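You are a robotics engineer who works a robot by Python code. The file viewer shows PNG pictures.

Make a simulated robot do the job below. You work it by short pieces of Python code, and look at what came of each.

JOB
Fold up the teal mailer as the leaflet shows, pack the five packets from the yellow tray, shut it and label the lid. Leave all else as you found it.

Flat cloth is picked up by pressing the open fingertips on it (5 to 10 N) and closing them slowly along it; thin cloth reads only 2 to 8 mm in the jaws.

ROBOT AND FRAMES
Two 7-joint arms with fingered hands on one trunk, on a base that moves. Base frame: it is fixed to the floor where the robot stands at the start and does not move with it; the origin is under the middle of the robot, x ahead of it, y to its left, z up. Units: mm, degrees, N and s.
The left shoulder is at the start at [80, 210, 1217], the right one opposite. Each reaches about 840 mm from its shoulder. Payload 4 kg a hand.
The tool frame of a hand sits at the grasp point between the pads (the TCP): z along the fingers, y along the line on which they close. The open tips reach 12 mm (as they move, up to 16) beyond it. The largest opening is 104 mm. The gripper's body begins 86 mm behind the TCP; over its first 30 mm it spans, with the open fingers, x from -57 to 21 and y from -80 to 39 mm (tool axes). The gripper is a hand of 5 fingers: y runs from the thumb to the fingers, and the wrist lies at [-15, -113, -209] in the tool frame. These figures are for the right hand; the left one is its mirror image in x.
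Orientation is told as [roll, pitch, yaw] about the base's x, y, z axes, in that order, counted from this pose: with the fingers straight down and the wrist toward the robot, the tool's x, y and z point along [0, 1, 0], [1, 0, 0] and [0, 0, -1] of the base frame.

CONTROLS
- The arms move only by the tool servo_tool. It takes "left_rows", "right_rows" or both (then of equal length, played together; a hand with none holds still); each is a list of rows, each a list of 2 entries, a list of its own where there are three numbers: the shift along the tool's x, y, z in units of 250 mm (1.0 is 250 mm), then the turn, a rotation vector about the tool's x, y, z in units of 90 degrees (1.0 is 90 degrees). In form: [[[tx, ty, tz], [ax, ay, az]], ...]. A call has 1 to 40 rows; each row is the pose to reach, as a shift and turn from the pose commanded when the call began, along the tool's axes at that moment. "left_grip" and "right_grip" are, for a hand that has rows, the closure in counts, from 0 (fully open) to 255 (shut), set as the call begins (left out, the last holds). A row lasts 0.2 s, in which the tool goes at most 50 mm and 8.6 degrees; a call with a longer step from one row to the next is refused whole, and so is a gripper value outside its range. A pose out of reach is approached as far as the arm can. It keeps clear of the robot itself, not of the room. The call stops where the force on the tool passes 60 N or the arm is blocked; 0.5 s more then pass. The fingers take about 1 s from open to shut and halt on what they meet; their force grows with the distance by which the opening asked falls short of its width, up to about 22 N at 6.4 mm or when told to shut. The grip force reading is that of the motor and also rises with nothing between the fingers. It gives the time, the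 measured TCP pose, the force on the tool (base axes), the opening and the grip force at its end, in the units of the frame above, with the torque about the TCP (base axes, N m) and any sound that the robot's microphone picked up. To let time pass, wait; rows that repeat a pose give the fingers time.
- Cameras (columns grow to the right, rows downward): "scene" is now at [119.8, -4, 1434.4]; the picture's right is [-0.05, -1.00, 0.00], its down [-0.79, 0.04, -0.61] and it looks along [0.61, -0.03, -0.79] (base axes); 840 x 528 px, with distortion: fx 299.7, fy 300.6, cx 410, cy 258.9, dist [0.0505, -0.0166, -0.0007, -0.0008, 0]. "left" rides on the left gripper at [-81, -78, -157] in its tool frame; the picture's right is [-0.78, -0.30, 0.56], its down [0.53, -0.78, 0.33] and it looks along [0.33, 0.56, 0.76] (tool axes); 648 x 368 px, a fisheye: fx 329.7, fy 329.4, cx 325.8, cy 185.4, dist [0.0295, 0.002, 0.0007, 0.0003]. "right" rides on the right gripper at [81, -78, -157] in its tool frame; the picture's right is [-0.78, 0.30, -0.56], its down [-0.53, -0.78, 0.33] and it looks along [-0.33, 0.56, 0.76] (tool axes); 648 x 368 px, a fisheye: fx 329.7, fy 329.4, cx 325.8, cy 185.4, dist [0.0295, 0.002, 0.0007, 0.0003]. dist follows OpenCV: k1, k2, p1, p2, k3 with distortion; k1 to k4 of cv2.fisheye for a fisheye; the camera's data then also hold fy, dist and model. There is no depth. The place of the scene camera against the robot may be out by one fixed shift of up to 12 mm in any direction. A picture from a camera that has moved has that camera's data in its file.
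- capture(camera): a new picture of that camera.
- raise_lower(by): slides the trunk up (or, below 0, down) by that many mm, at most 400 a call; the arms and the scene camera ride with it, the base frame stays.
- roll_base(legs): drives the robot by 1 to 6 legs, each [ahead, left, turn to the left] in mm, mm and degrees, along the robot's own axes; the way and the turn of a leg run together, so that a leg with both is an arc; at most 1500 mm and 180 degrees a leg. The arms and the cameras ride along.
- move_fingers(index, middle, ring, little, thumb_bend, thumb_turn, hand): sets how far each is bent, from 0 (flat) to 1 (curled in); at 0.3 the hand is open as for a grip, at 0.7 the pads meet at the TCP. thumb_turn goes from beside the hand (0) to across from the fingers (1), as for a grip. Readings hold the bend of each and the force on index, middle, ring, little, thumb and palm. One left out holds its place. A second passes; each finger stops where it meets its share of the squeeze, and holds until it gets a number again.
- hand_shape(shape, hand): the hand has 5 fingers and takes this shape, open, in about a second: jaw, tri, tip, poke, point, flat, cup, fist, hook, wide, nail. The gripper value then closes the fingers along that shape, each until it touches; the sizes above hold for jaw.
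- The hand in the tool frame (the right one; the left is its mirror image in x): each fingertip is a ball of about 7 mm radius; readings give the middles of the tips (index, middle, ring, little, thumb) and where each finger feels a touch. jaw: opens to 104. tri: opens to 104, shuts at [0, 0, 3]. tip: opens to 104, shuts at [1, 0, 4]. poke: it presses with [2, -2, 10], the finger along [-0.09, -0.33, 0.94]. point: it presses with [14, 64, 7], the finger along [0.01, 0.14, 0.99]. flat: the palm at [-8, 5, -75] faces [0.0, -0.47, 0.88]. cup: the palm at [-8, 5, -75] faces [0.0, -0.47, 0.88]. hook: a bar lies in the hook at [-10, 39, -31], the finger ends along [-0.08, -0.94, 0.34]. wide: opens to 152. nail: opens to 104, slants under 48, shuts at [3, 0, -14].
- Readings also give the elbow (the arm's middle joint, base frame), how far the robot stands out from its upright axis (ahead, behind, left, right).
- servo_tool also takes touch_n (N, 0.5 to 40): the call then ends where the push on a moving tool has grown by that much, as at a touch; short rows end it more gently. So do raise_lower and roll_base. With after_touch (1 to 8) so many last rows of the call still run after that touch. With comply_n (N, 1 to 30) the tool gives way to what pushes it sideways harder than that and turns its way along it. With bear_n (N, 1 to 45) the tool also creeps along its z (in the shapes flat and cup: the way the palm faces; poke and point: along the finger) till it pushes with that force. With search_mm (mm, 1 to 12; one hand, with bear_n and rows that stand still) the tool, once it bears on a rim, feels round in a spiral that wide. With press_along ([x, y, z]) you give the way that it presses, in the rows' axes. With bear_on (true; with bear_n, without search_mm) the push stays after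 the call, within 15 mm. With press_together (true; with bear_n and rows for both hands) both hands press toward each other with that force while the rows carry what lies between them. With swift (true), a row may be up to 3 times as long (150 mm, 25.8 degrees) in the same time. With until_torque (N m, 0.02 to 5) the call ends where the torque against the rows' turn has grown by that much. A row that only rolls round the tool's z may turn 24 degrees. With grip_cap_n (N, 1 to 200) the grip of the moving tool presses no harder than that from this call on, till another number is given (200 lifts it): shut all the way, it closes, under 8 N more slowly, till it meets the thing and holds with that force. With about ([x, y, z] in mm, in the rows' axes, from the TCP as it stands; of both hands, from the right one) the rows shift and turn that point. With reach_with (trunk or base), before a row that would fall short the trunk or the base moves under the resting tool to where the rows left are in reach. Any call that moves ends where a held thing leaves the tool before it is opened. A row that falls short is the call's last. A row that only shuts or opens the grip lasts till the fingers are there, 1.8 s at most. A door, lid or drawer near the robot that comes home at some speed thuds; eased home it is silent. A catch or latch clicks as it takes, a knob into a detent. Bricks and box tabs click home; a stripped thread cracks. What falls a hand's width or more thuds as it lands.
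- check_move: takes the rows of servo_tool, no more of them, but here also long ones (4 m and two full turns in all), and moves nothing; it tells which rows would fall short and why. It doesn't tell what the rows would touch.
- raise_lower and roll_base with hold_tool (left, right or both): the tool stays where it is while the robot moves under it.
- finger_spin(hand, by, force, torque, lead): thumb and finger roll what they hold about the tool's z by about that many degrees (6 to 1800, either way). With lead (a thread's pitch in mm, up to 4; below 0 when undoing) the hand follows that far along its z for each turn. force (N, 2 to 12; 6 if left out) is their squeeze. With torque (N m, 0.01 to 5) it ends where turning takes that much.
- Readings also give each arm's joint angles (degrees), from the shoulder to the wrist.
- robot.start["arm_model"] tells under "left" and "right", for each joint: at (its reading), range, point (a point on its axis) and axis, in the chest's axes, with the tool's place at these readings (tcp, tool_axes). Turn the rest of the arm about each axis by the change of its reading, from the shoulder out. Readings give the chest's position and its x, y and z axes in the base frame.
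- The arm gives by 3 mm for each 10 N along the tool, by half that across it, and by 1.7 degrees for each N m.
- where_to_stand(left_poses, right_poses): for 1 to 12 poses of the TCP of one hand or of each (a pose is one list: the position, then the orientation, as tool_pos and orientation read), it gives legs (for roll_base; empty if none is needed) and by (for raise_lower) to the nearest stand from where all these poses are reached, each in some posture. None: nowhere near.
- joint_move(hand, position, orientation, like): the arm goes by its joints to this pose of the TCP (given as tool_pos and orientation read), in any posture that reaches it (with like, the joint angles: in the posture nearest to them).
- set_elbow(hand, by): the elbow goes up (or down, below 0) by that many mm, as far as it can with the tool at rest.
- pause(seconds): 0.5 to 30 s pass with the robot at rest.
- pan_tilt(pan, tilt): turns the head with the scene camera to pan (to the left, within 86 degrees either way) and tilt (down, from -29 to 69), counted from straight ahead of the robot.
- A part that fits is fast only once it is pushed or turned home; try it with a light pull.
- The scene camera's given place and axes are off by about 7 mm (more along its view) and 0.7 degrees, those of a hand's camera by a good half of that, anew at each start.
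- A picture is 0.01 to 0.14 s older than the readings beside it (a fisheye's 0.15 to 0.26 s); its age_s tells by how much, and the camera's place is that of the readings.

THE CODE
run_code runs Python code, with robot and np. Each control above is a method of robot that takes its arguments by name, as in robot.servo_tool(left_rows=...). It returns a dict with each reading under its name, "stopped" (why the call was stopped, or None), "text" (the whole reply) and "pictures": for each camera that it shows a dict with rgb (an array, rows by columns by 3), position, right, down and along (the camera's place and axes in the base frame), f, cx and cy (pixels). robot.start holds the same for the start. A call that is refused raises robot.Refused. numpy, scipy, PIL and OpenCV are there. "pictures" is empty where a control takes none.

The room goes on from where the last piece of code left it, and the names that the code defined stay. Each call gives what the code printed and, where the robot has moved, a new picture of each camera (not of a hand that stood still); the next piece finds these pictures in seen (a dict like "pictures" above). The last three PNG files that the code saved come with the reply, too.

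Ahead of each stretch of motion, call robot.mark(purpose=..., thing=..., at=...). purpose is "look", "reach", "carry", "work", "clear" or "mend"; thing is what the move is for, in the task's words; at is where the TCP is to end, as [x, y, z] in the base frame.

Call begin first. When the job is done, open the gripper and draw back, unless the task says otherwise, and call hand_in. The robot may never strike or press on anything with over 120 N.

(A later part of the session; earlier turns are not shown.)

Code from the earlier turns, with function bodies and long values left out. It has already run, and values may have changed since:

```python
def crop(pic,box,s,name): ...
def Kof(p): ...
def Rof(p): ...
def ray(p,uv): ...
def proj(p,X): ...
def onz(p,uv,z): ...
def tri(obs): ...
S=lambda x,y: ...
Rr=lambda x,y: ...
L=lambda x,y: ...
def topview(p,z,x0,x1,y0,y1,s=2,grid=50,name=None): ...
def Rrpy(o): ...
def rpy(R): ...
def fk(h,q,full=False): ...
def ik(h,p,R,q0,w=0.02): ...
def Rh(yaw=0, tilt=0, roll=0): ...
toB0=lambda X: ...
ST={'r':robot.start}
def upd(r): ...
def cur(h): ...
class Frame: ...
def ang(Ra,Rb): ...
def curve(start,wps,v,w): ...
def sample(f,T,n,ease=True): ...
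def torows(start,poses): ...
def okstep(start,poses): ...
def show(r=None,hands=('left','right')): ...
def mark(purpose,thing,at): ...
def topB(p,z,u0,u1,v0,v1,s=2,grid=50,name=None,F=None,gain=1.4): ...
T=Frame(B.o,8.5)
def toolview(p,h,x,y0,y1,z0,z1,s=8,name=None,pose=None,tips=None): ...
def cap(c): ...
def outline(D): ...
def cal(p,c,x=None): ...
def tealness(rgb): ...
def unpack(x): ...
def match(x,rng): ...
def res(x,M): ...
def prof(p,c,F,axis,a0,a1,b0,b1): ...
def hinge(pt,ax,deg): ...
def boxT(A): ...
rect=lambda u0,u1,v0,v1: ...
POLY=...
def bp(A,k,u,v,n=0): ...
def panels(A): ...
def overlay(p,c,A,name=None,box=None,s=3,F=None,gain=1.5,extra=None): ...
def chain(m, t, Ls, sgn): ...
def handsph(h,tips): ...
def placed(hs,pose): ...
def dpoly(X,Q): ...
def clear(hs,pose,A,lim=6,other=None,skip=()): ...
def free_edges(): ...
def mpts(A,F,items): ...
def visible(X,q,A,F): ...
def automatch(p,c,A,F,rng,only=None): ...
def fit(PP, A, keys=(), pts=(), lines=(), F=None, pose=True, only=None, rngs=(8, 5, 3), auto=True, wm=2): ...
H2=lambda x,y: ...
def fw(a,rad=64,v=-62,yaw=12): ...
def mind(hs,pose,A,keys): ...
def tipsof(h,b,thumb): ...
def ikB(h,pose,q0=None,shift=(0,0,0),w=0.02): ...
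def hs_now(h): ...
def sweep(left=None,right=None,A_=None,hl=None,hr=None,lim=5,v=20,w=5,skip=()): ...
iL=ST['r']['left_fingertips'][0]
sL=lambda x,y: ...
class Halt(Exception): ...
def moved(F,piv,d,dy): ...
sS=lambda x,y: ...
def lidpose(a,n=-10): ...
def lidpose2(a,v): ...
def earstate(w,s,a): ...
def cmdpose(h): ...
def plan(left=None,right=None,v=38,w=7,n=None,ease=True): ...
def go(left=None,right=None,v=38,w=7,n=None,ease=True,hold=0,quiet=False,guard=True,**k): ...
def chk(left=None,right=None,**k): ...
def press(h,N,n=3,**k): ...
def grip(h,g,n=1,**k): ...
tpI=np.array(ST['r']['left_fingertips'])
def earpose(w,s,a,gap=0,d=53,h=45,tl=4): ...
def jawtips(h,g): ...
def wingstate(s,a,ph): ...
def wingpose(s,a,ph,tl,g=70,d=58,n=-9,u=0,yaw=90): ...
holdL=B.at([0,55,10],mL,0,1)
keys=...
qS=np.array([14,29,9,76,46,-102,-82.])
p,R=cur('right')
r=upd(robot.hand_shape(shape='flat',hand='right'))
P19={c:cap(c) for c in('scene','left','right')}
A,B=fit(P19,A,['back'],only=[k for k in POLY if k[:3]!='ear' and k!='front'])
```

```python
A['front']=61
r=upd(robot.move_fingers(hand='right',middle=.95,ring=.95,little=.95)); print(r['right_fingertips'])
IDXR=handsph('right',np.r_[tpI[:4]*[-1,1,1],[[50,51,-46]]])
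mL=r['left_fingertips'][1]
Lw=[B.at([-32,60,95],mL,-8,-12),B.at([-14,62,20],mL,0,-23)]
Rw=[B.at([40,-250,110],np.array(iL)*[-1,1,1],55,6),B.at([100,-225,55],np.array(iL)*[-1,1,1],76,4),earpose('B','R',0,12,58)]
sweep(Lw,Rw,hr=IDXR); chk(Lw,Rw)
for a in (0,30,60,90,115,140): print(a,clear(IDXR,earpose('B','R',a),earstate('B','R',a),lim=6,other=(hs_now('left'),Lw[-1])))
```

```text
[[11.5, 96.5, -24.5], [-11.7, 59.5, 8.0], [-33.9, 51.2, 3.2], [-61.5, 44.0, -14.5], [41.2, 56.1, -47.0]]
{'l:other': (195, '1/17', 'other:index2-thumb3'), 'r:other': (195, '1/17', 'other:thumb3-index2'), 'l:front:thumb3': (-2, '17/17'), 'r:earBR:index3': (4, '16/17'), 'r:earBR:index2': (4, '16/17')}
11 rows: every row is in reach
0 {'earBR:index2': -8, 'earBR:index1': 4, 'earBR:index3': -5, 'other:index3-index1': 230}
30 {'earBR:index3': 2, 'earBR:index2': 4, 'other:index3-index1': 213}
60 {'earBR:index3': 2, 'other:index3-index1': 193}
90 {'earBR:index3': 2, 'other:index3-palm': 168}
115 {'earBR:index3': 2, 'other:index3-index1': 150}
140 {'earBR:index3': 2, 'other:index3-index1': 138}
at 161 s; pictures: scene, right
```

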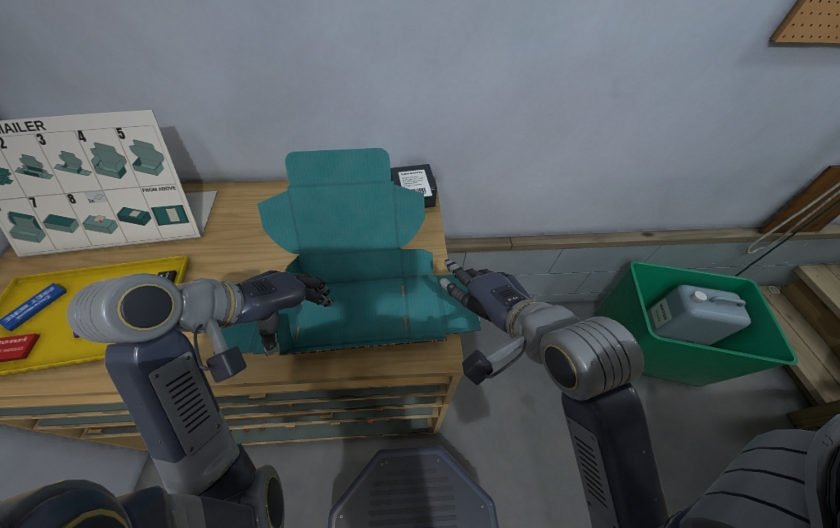

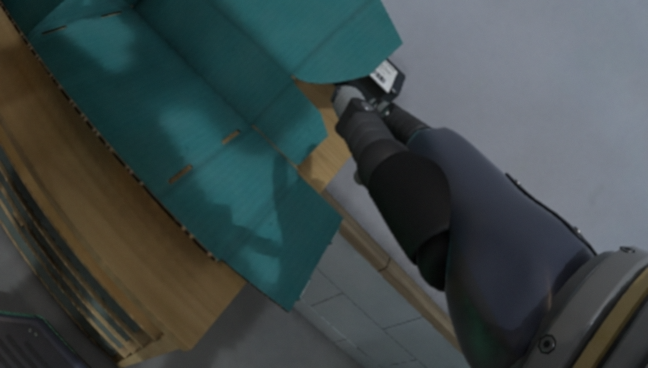

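```python
iR=np.array(iL)*[-1,1,1]
mark('reach','teal mailer base and back right ear',B.at([-18,62,10],mL,0,-23)[0])
Lw=[B.at([-34,60,95],mL,-8,-12),B.at([-18,62,20],mL,0,-23)]
Rw=[B.at([40,-250,115],iR,55,6),B.at([104,-222,62],iR,76,4)]
r=go(Lw,Rw,v=30,w=6)
r=go(left=[B.at([-18,62,4],mL,0,-23)],v=6,touch_n=3)
r=press('left',14)
r=upd(robot.move_fingers(hand='left',thumb_bend=.56)); show(hands=['left'])
r=press('left',16,n=5,bear_on=True); print(r['right_fingertips'])
P20={c:cap(c) for c in('scene','left','right')}
_=overlay(P20['right'],'right',dict(A,front=88),'a.png',s=2)
_=overlay(P20['scene'],'scene',dict(A,front=88),'b.png',box=(200,200,520,390),s=4)
```

```text
t 164.7 stopped: None
left B [-66.7  48.8  46.6] rpyB [-0.  23.1  0. ] F [ 0.3 -0.2 -0.3] gap 103.5 ff [0.1, 0.1, 0.1, 0.0, 0.2, 0.1]
   idx [-14.5  43.3  21.2] mid [-13.8  59.7  20.1] thumb [-122.4   48.6   67.7] q [   3.   13.  -12.  112.   -0. -110.   11.]
right B [  93.7 -315.7   30.5] rpyB [ 0.1 -4.1 76.1] F [ 0.4  0.1 -0.4] gap 39.5 ff [0.0, 0.0, 0.0, 0.0, 0.0, 0.1]
   idx [ 105.5 -221.9   61.1] mid [  99.  -337.5   67.4] thumb [  67.2 -254.    82.7] q [   4.   45.   21.   56.   27. -103.  -92.]
t 165.9 stopped: stopped in row 3 (left hand): the force on the tool changed by as much as was asked; the commanded pose now lies on the row's line, as far along as the tool got
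left B [-71.5  51.   38.4] rpyB [ 0.1 23.2  0. ] F [-1.9 -0.2  2.7] gap 102.3 ff [0.1, 0.0, 0.1, 0.0, 3.3, 0.1]
   idx [-19.3  45.5  12.9] mid [-18.6  61.9  11.8] thumb [-129.8   50.4   63. ] q [   3.   11.  -12.  112.   -0. -109.   11.]
  >> left_touch: [-, -, -, -, [-1.1, -52.6, -6.5]]
t 166.8 stopped: None
left B [-71.9  50.7  36.2] rpyB [ 0.1 22.  -0.1] F [-0.4  0.2 13. ] gap 102.8 ff [0.0, 9.8, 0.1, 0.0, 4.0, 0.0]
   idx [-19.3  45.1  11.8] mid [-18.3  61.7  10.3] thumb [-127.7   50.3   58. ] q [   3.   10.  -12.  112.   -1. -107.   11.]
  >> left_touch: [-, [8.5, 61.4, 11.2], -, -, [-0.5, -50.9, -7.9]]
t 167.9 stopped: None
left B [-71.6  50.7  36. ] rpyB [ 0.2 21.7 -0.1] F [ 0.3  1.1 11.7] gap 97.1 ff [0.0, 10.5, 0.0, 0.0, 1.0, 0.0]
   idx [-18.8  45.2  11.8] mid [-18.9  61.3  10.3] thumb [-122.8   49.5   55.3] q [   3.   10.  -12.  112.   -1. -107.   11.]
  >> left_touch: [-, [8.0, 61.4, 11.2], -, -, [-0.4, -48.0, -12.4]]
t 169.5 stopped: stopped in row 5 (left hand): the held thing left the tool; the commanded pose is now the measured one
left B [-69.3  51.4  34.8] rpyB [ 0.4 20.3  0.1] F [-1. -0.  4.] gap 81.9 ff [0.0, 3.2, 0.1, 0.1, 0.7, 0.0]
   idx [-16.   46.   11.9] mid [-13.7  62.9  10.6] thumb [-105.7   48.4   50.4] q [   3.    9.  -12.  113.   -2. -105.   11.]
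  >> left_touch: [-, [8.1, 62.2, 11.0], -, -, [-2.2, -44.5, -19.9]]
[[11.0, 95.8, -23.8], [-9.8, -11.2, -48.9], [-23.7, -14.0, -54.1], [-42.2, -15.4, -59.6], [40.6, 57.3, -47.0]]
at 170 s; pictures: scene, right, left, a.png, b.png
```

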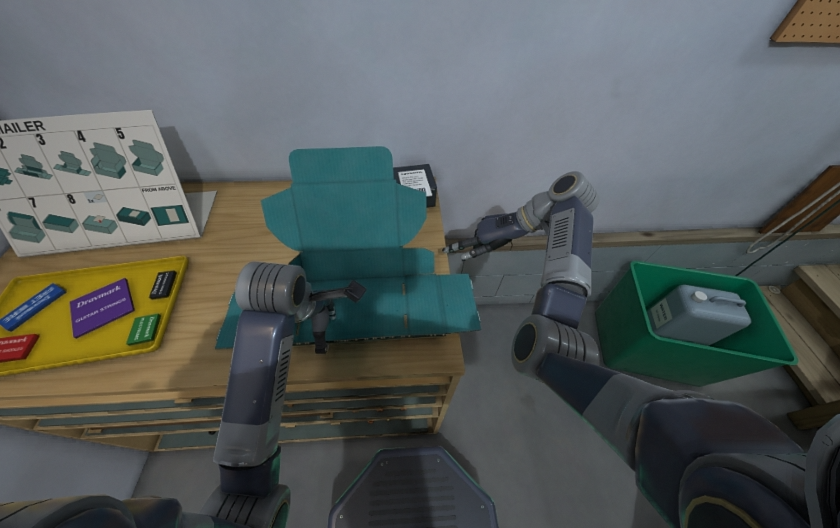

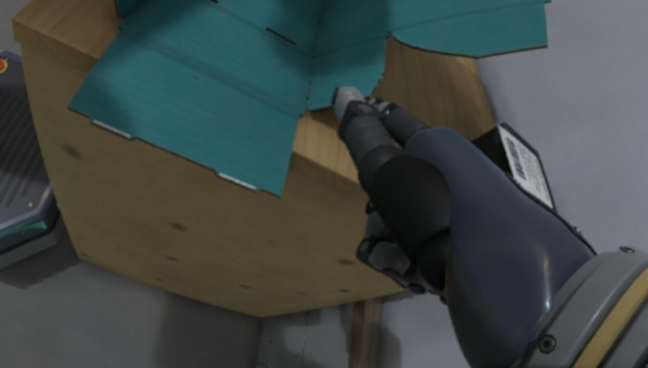

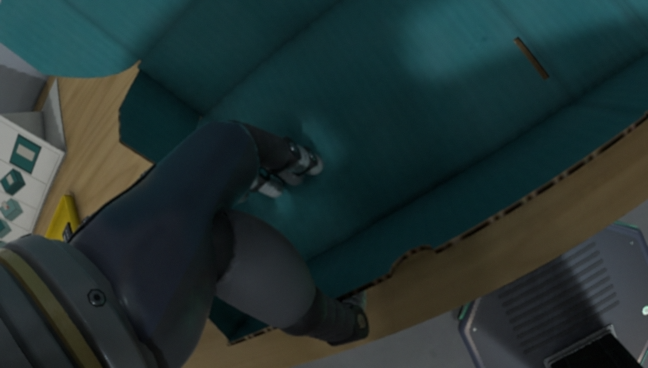

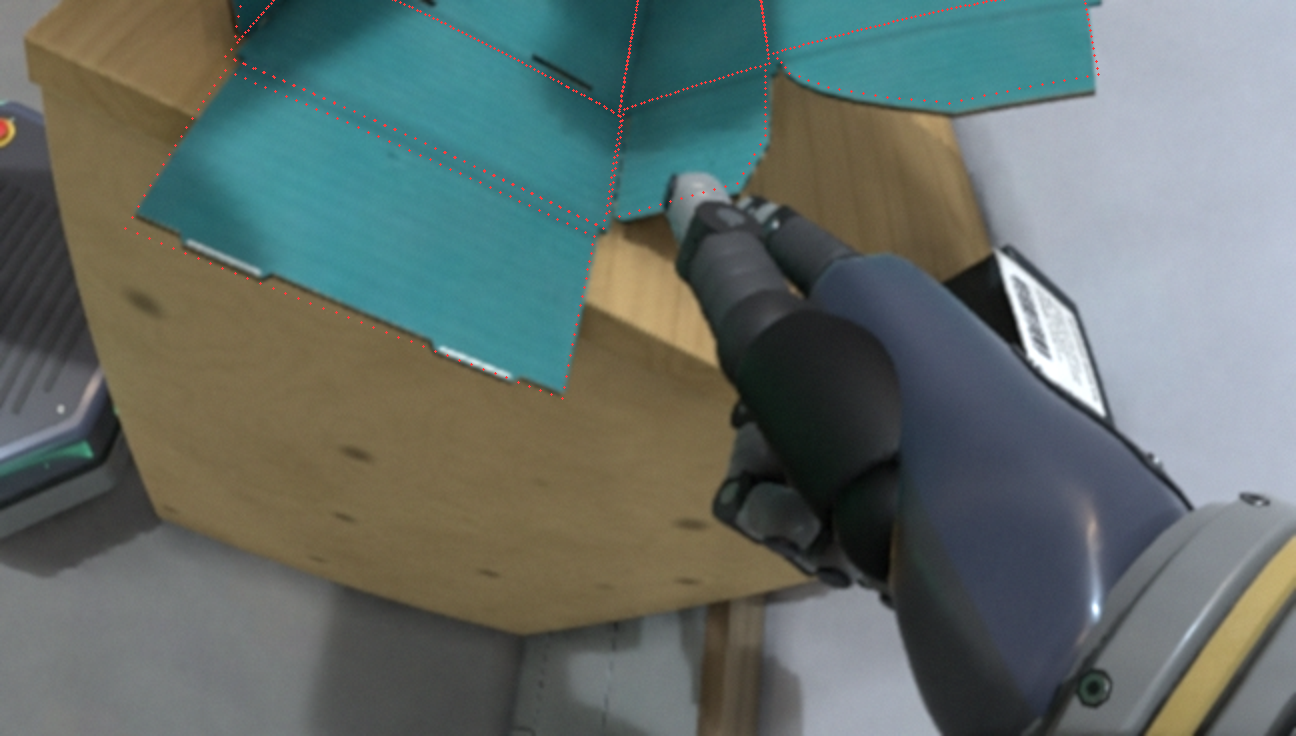

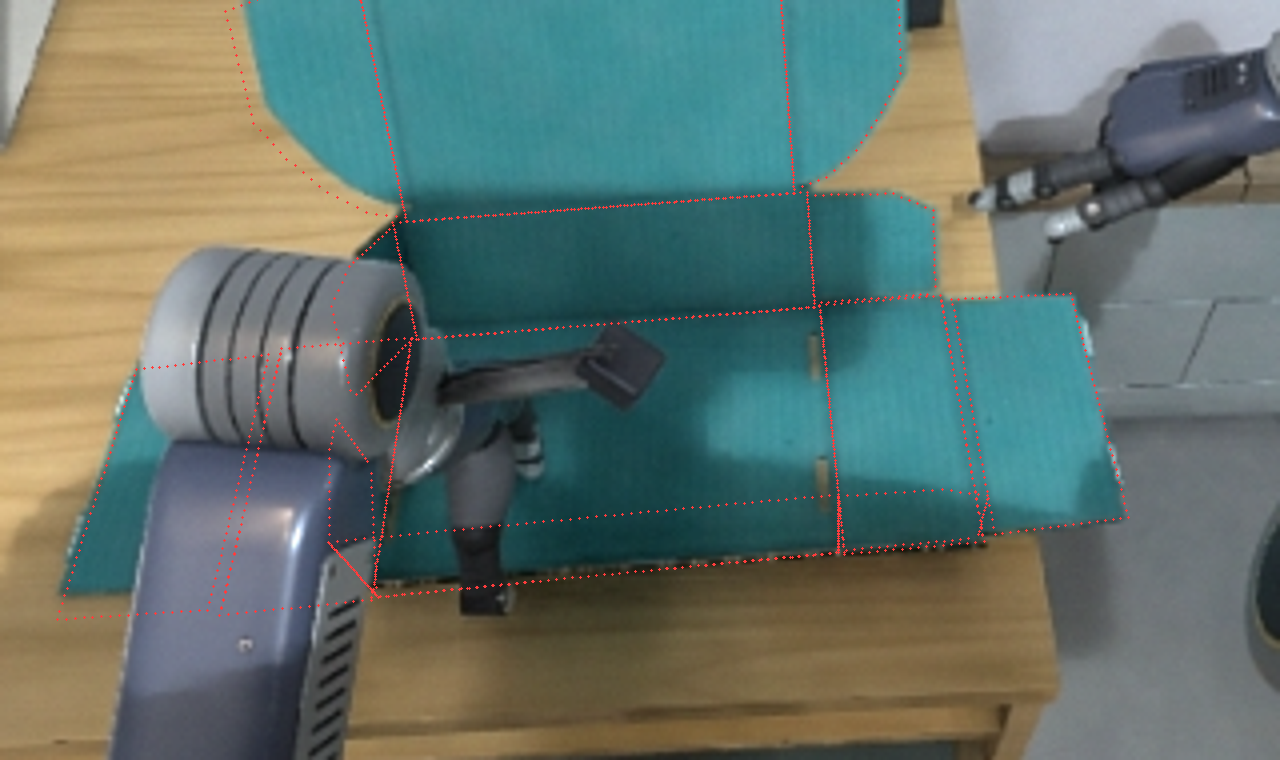

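```python
r=press('left',15,n=10,bear_on=True); print(r['left_bend'],r['left_fingertips'])
P20={c:cap(c) for c in('scene','left','right')}
A,B=fit(P20,A,['back'],only=[k for k in POLY if k[:3]!='ear' and k!='front'])
_=overlay(P20['left'],'left',dict(A,front=85),'a.png',s=2)
_=overlay(P20['scene'],'scene',dict(A,front=85),'b.png',box=(200,200,520,390),s=4)
```

```text
t 173.0 stopped: None
left B [-70.8  50.7  32.9] rpyB [ 0.6 18.6  0.2] F [-1.6  0.5 16.7] gap 68.3 ff [0.0, 17.4, 0.0, 0.1, 1.1, 0.0]
   idx [-16.8  45.4  11.6] mid [-13.4  61.9  11.1] thumb [-86.1  44.7  56.8] q [   3.    7.  -12.  114.   -3. -103.   11.]
  >> left_touch: [-, [7.2, 62.6, 9.6], -, -, [-5.8, -15.5, -20.7]]
[0.3, 0.29, 0.3, 0.3, 0.5, 0.97] [[-5.5, 58.0, 2.9], [11.0, 61.4, 2.5], [27.6, 59.5, 0.3], [43.4, 56.7, -18.9], [-5.7, -22.1, -17.8]]
fit: shift [ 6.2  1.8 -1.3] T pose [-64.2 -98.6] 1.4 {'back': 57} n {'scene': 27, 'left': 0, 'right': 6} rms 0.45 []
at 173 s; pictures: scene, left, a.png, b.png
```

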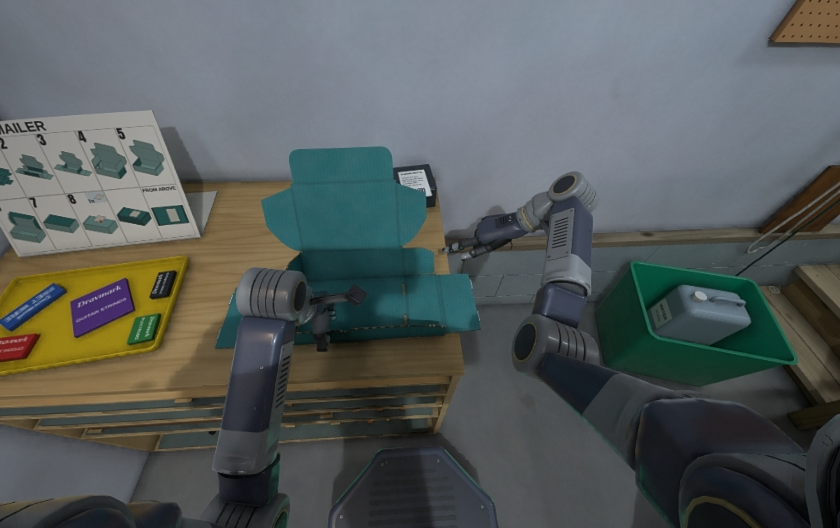

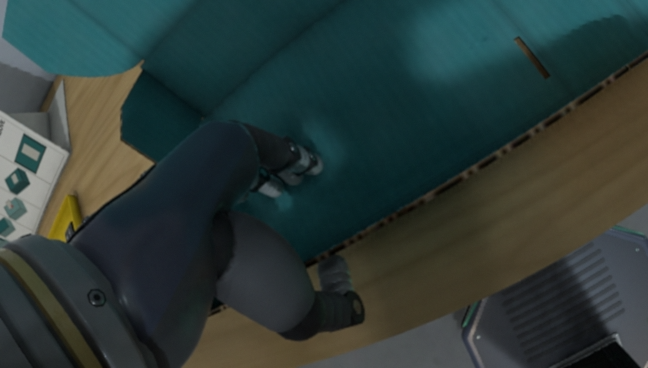

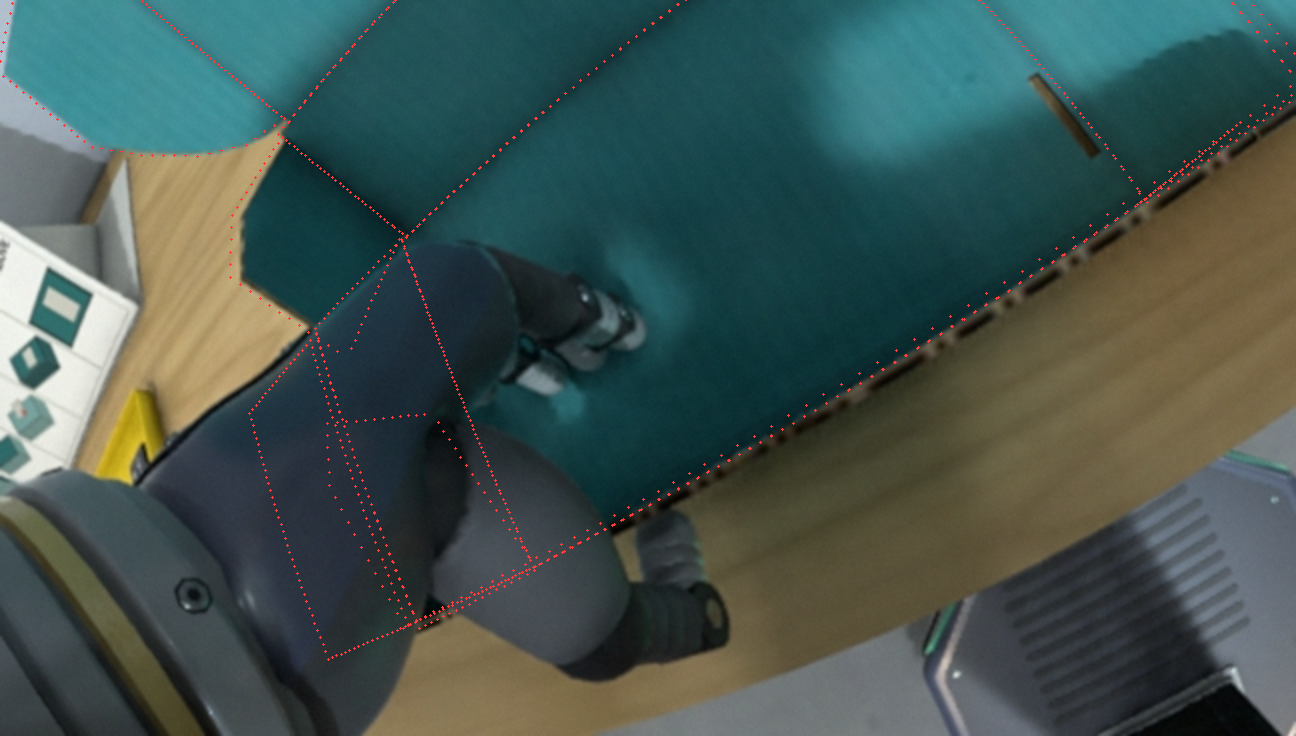

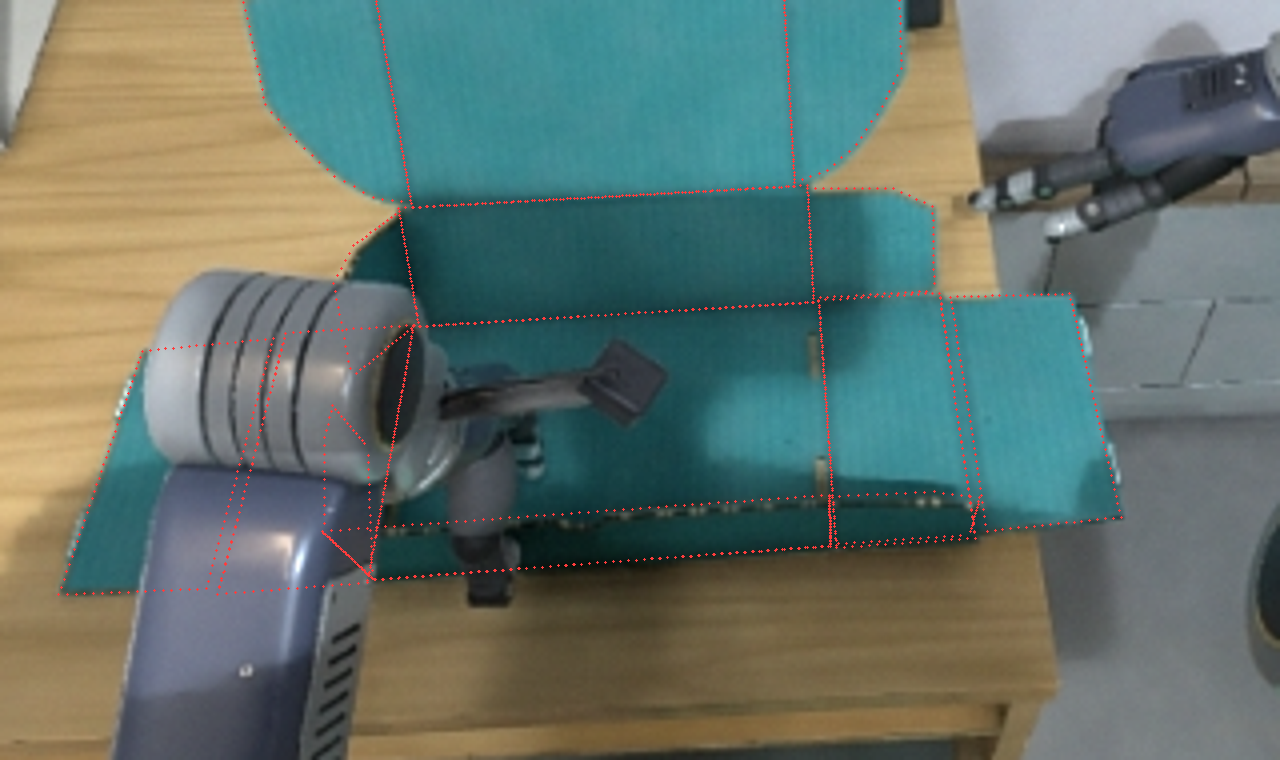

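```python
A['front']=83; IDXR=hs_now('right'); iR=np.array(ST['r']['right_fingertips'][0])
def earstate(w,s,a):
    if w=='B': return dict(A,back=np.interp(a,[0,15,40,90,140],[A['back'],76,80,72,68]),**{'earB'+s:max(a,0)})
    return dict(A,front=np.interp(a,[0,20,70,100],[A['front'],89,88,A['front']]),**{'earF'+s:max(a,0)})
def earpose(w,s,a,gap=0,d=53,h=None,tl=5):
    sg=1 if s=='L' else -1; su=1 if w=='B' else -1
    h=h or (np.interp(a,[0,50,110],[50,48,20]) if w=='B' else 42)
    X=bp(earstate(w,s,a),'ear'+w+s,su*(79.3+h),sg*(119.8+d),-9.5-gap)
    yaw=np.interp(a,[0,60,140],[-84,-80,-78]) if w=='B' else np.interp(a,[0,45,90,140],[-62,-66,-82,-98])
    return B.at(X,iR,sg*yaw,tl)
for a in (0,30,60,90,115,138): print(a,clear(IDXR,earpose('B','R',a),earstate('B','R',a),lim=7,other=(hs_now('left'),cur('left'))))
for a in (0,30,60,90,115,140): print(a,clear(IDXR,earpose('F','R',a),dict(earstate('F','R',a),earBR=78,back=68),lim=7,other=(hs_now('left'),cur('left'))))
Rw=[earpose('B','R',0,12,88),earpose('B','R',0,10,58)]
sweep(right=Rw); chk(right=Rw+[earpose('B','R',a) for a in (0,25,50,75,100,120,138)])
```

```text
0 {'earBR:index2': -7, 'earBR:index1': 6, 'earBR:index3': -5, 'other:index3-index1': 234}
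30 {'earBR:index3': 1, 'earBR:index2': 5, 'other:index3-index1': 213}
60 {'earBR:index3': 1, 'other:index3-index1': 190}
90 {'earBR:index3': 1, 'other:index3-index1': 163}
115 {'earBR:index3': 1, 'other:index3-index1': 141}
138 {'earBR:index3': 1, 'other:index3-index1': 127}
0 {'earFR:index3': 1, 'earFR:index2': 5, 'other:index2-cam': 188}
30 {'earFR:index3': 1, 'other:thumb3-cam': 187}
60 {'earFR:index3': 1, 'other:index3-palm': 177}
90 {'earFR:index3': 1, 'other:index3-palm': 151}
115 {'earFR:index3': 1, 'other:index3-palm': 128}
140 {'earBR:palm': 5, 'earFR:index3': 1, 'other:index3-palm': 109}
{'r:other': (243, '4/4', 'other:index3-index1'), 'r:earBR:index3': (5, '4/4'), 'r:earBR:index2': (3, '4/4')}
7 rows: every row is in reach
at 173 s; pictures: scene
```

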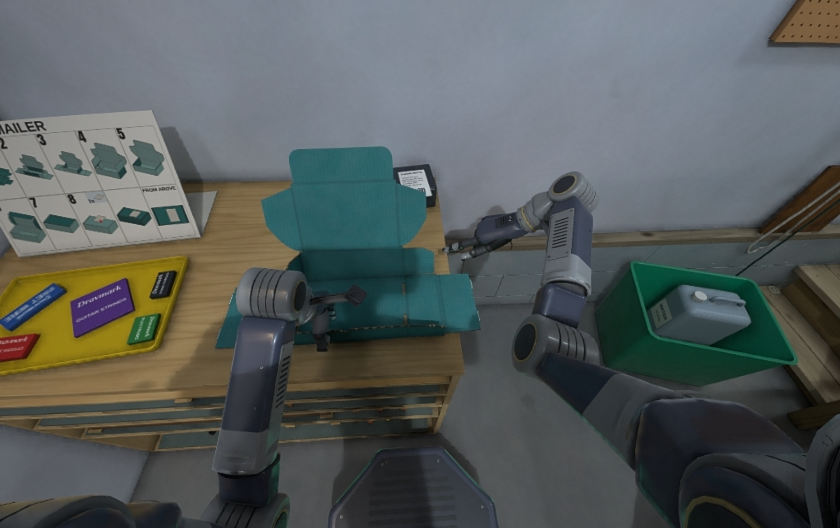

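```python
import inspect
ps=cap('scene'); pr=cap('right'); pl=cap('left')
from PIL import Image
overlay(ps,'scene',A,'s.png',s=2)
Image.fromarray(pr['rgb']).resize((1296,736)).save('r.png')
Image.fromarray(pl['rgb']).resize((1296,736)).save('l.png')
```

```text
at 173 s; pictures: s.png, r.png, l.png
```

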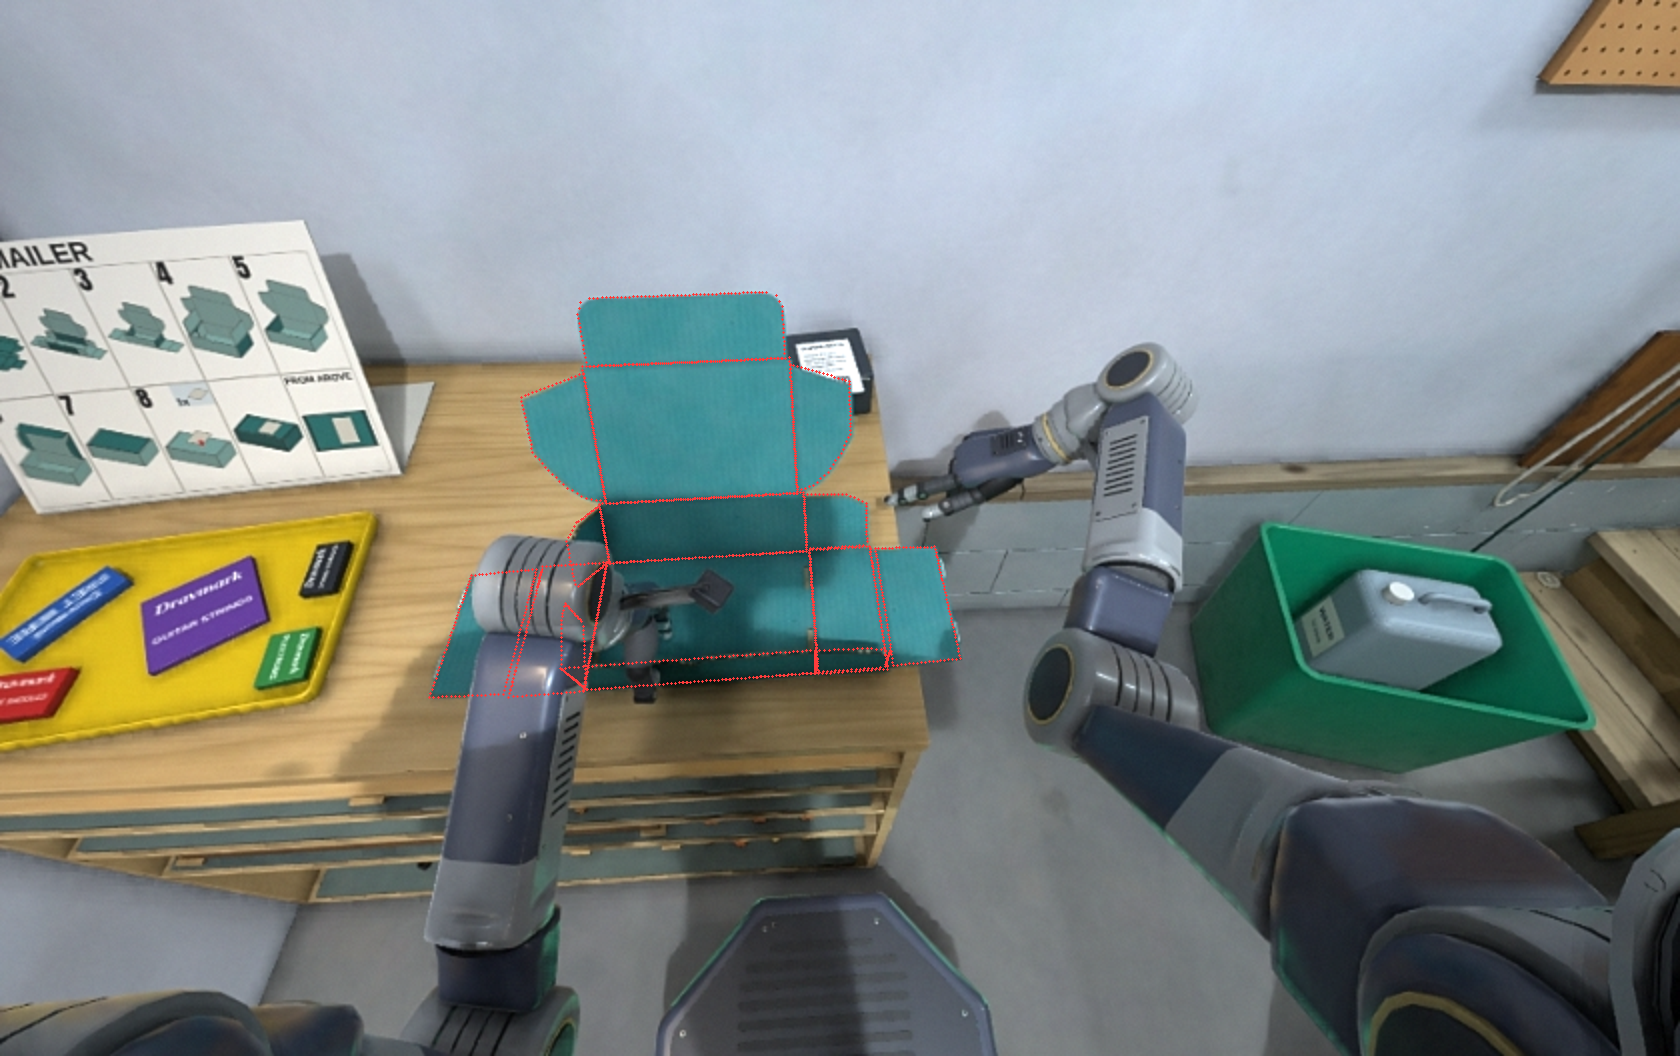

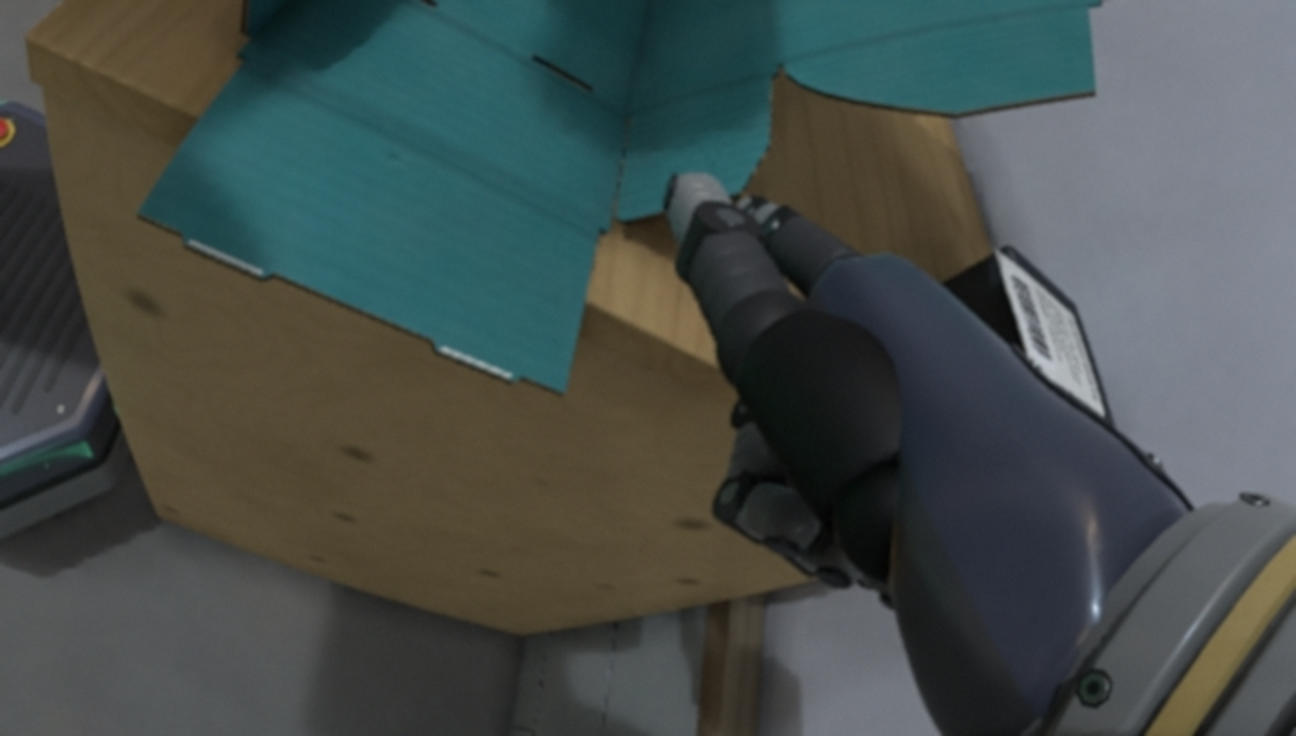

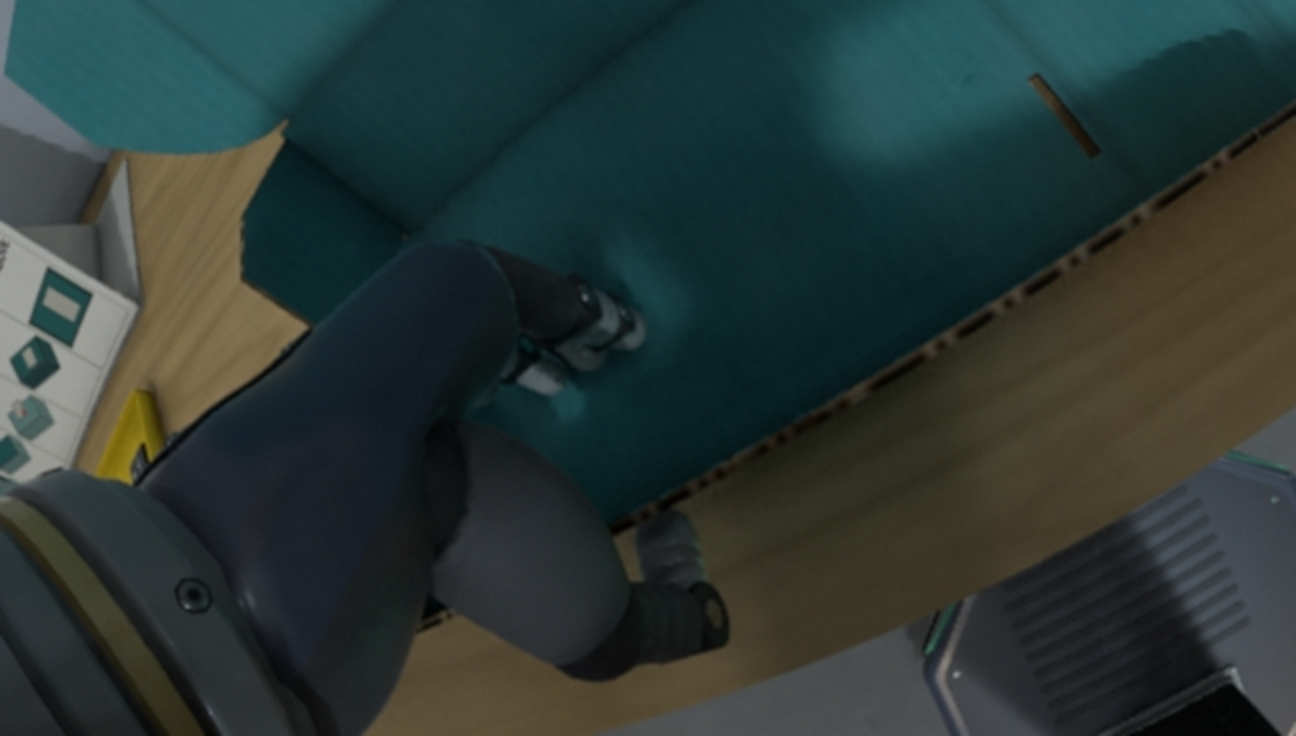

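```python
Rw=[earpose('B','R',0,12,88),earpose('B','R',0,10,58)]
E=[earpose('B','R',a) for a in (0,25,50,75,100,120,138)]
print([np.round(B.l(p+R@iR)) for p,R in Rw+E])
mark('reach','back right ear of the mailer',Rw[-1][0])
go(right=Rw)
mark('work','back right ear of the mailer',E[-1][0])
go(right=E,v=14,w=4,hold=1)
```

```text
[array([ 125., -208.,   31.]), array([ 123., -178.,   33.]), array([ 115., -173.,   38.]), array([  76., -172.,   52.]), array([  55., -161.,   55.]), array([  42., -143.,   49.]), array([  36., -120.,   42.]), array([  39., -102.,   38.]), array([ 47., -87.,  36.])]
t 174.6 stopped: None
right B [ 124.  -271.     2.6] rpyB [ 0.1 -5.  83.8] F [ 0.2 -0.6  0.4] gap 39.1 ff [0.0, 0.0, 0.0, 0.0, 0.0, 0.1]
   idx [ 123.1 -177.    34.7] mid [ 132.2 -287.4   50.3] thumb [  88.7 -214.5   55.4] q [  2.  52.  19.  38.  27. -94. -98.]
  >> left_touch: [-, [7.6, 63.8, 9.8], -, -, [-8.1, -9.7, -23.9]]
t 178.1 stopped: None
right B [  37.8 -180.2    1.5] rpyB [ 0.1 -5.2 78.5] F [-1.   0.1  0.3] gap 39.3 ff [0.7, 0.0, 0.0, 0.0, 0.0, 0.0]
   idx [ 45.  -85.8  33.6] mid [  44.4 -197.4   49.2] thumb [   8.3 -120.    54.1] q [-15.  29.  20.  73.  32. -94. -78.]
  >> left_touch: [-, [7.6, 64.0, 10.0], -, -, [-7.8, -10.1, -25.6]]
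  >> right_touch: [[8.3, 105.1, -24.4], -, -, -, -]
at 178 s; pictures: scene, right, left
```

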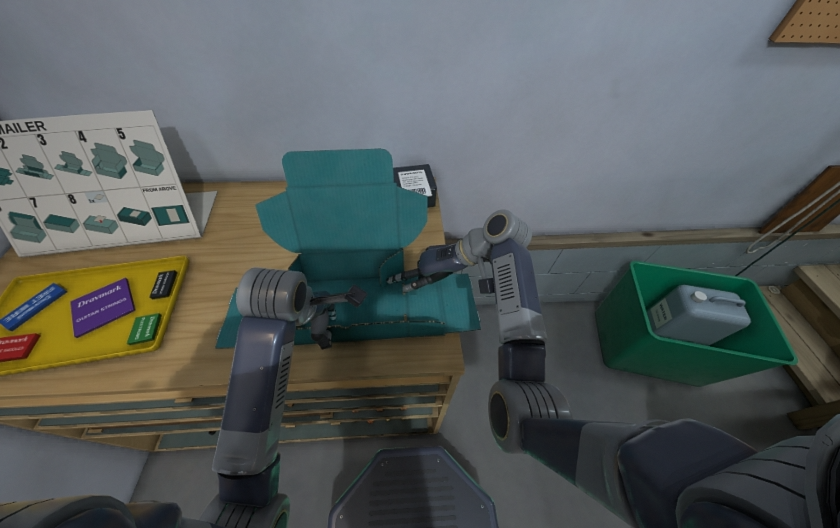

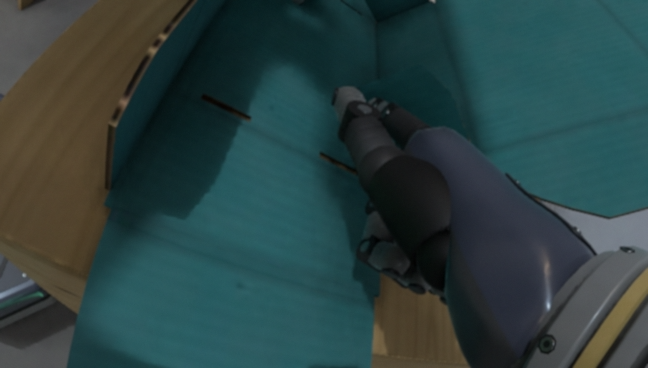

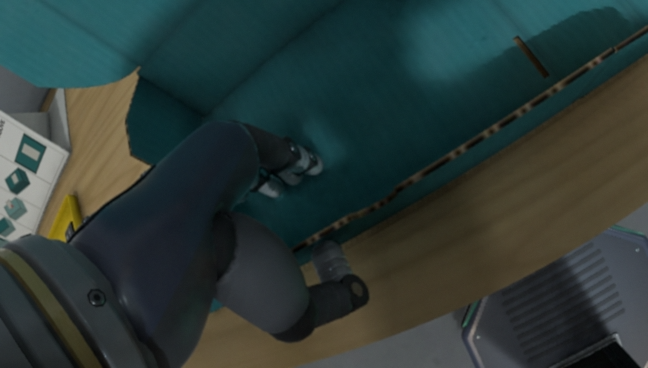

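```python
A0=dict(A,earBR=138,back=68,front=88)
A1,B1=fit(seen,A0,['front','back','earBR'])
overlay(seen['scene'],'scene',A1,'s.png',box=(200,130,520,370),s=4,F=B1)
overlay(seen['right'],'right',A1,'r.png',s=2,F=B1)
print(ST['r']['left_bend'],ST['r']['left_finger forces'],ST['r']['left_force'])
```

```text
fit: shift [-0.1 -2.9 -0.2] T pose [ -64.2 -101.6] 1.2 {'front': 91, 'back': 69, 'earBR': 138} n {'scene': 30, 'right': 7, 'left': 8} rms 0.54 []
[0.3, 0.29, 0.3, 0.3, 0.5, 1.0] [0.0, 17.4, 0.0, 0.0, 1.1, 0.0] [-2.2, -0.3, 16.3]
at 178 s; pictures: s.png, r.png
```

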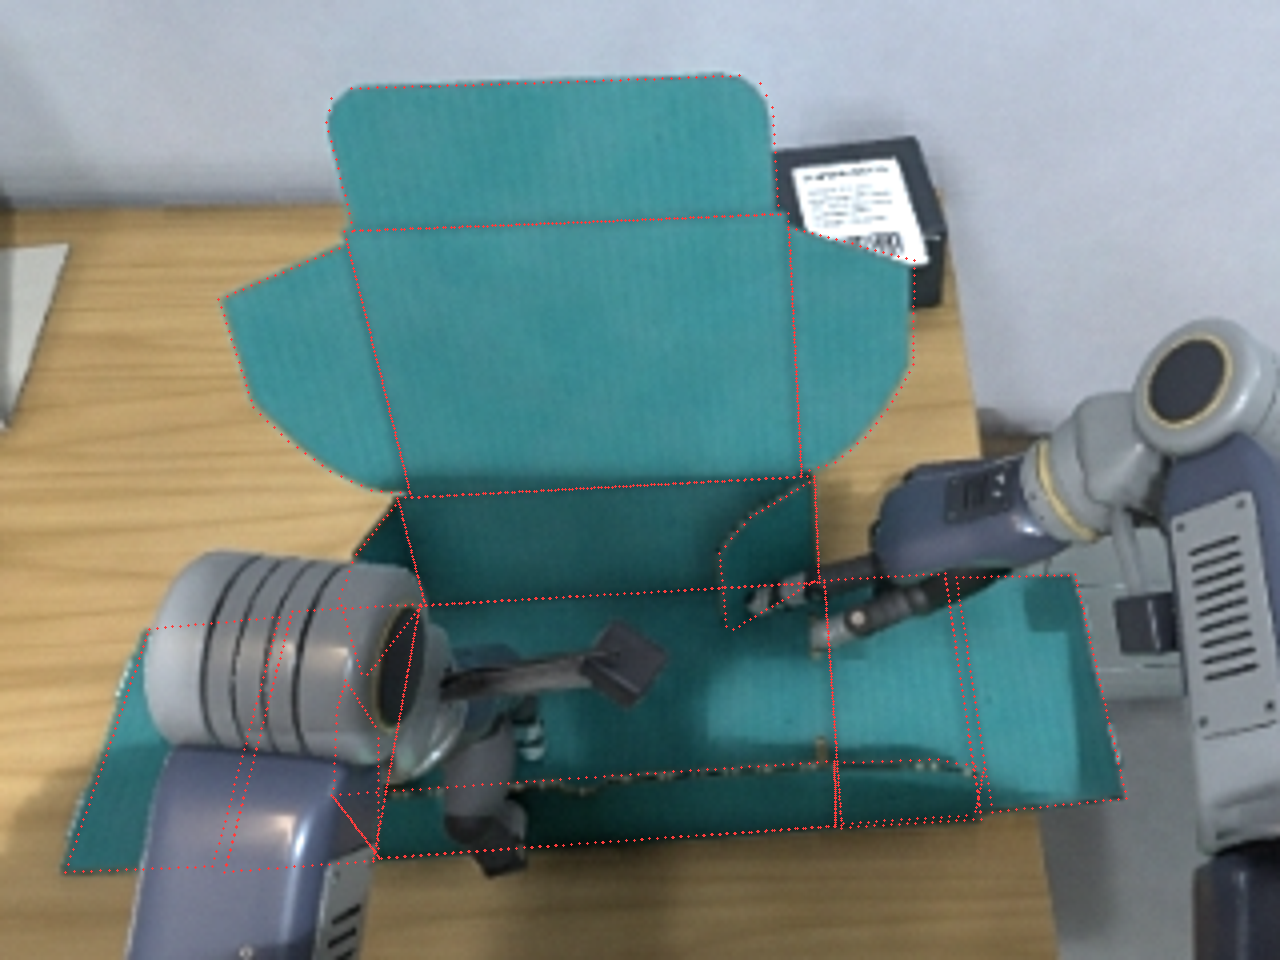

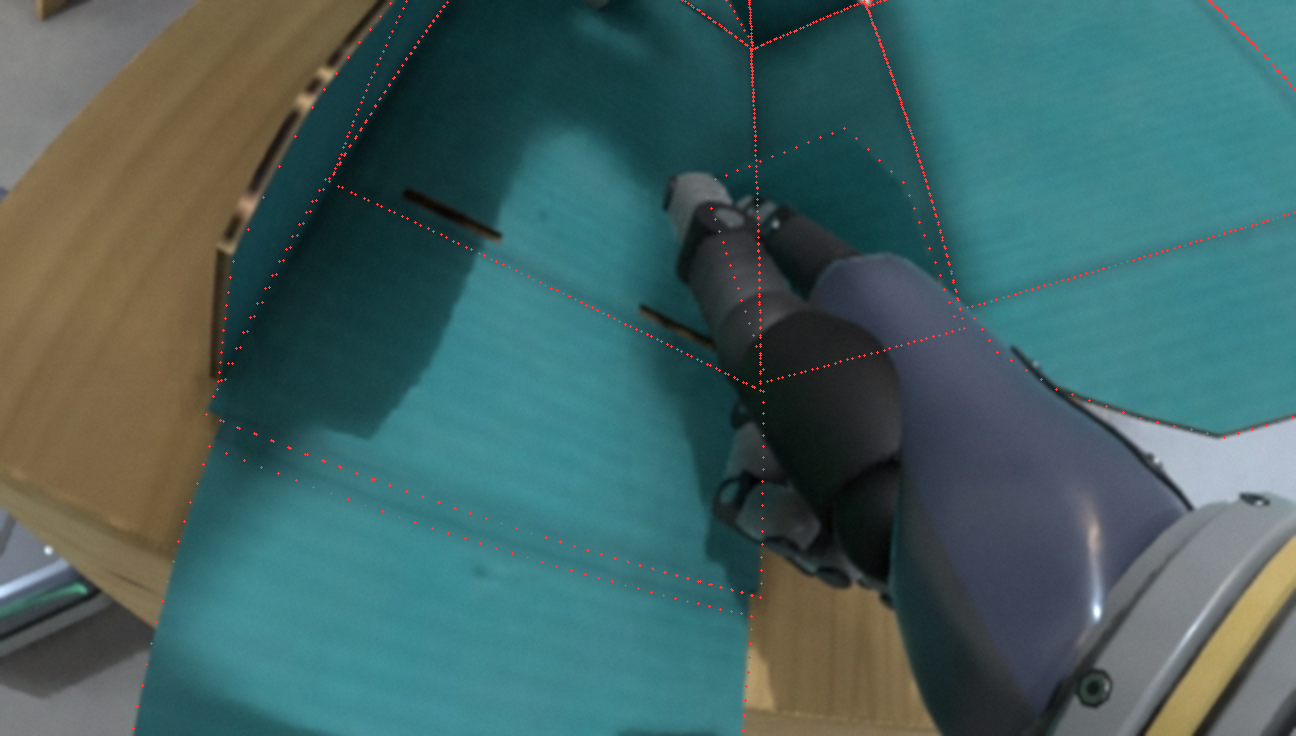

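```python
A,B=A1,B1
Ar=dict(A,earBR=78,back=65)
W=[B.at([30,-140,42],iR,78,5),B.at([-5,-205,50],iR,74,5),B.at([-60,-222,48],iR,68,5),earpose('F','R',0,6,92),earpose('F','R',0,9,60)]
print([np.round(B.l(p+R@iR)) for p,R in W])
sweep(right=W,A_=Ar); chk(right=W)
E=[earpose('F','R',a) for a in (0,25,50,75,100,120,140)]
print([np.round(B.l(p+R@iR)) for p,R in E])
for a,e in zip((0,25,50,75,100,120,140),E):
    st=dict(earstate('F','R',a),earBR=78,back=65)
    q,er=ikB('right',e)
    print(a,clear(hs_now('right'),e,st,other=(hs_now('left'),cur('left'))),np.round(q),np.round(er,1))
chk(right=W+E)
```

```text
[array([  30., -140.,   42.]), array([  -5., -205.,   50.]), array([ -60., -222.,   48.]), array([ -94., -212.,   43.]), array([ -97., -180.,   43.])]
{'r:earBR:index2': (-8, '1/15'), 'r:earBR:index1': (-9, '1/15'), 'r:other': (135, '1/15', 'other:index3-index1'), 'r:earBR:index3': (-8, '3/15')}
8 rows: every row is in reach
[array([ -88., -173.,   43.]), array([ -66., -172.,   44.]), array([ -46., -161.,   44.]), array([ -32., -143.,   45.]), array([ -25., -120.,   43.]), array([ -28., -102.,   43.]), array([-38., -85.,  43.])]
0 {'earFR:index3': 2, 'other:index3-cam': 189} [ -9.  -7.  23. 114.  43. -94. -68.] 0.0
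25 {'earFR:index3': 1, 'other:thumb3-cam': 188} [-10.  -0.  24. 109.  42. -97. -70.] 0.0
50 {'earFR:index3': 1, 'other:thumb3-cam': 183} [-11.   6.  25. 103.  39. -99. -72.] 0.0
75 {'earFR:index3': 1, 'other:index3-palm': 167} [ -12.   15.   23.   93.   37. -103.  -79.] 0.0
100 {'earFR:index3': 0, 'other:index3-palm': 145} [ -12.   22.   21.   85.   36. -105.  -84.] 0.0
120 {'earFR:index3': 0, 'other:index3-palm': 127} [ -13.   26.   18.   80.   35. -106.  -87.] 0.0
140 {'earBR:palm': 3, 'earFR:index3': 0, 'other:index3-palm': 112} [ -14.   28.   16.   76.   35. -107.  -90.] 0.0
14 rows: every row is in reach
at 178 s; pictures: scene
```

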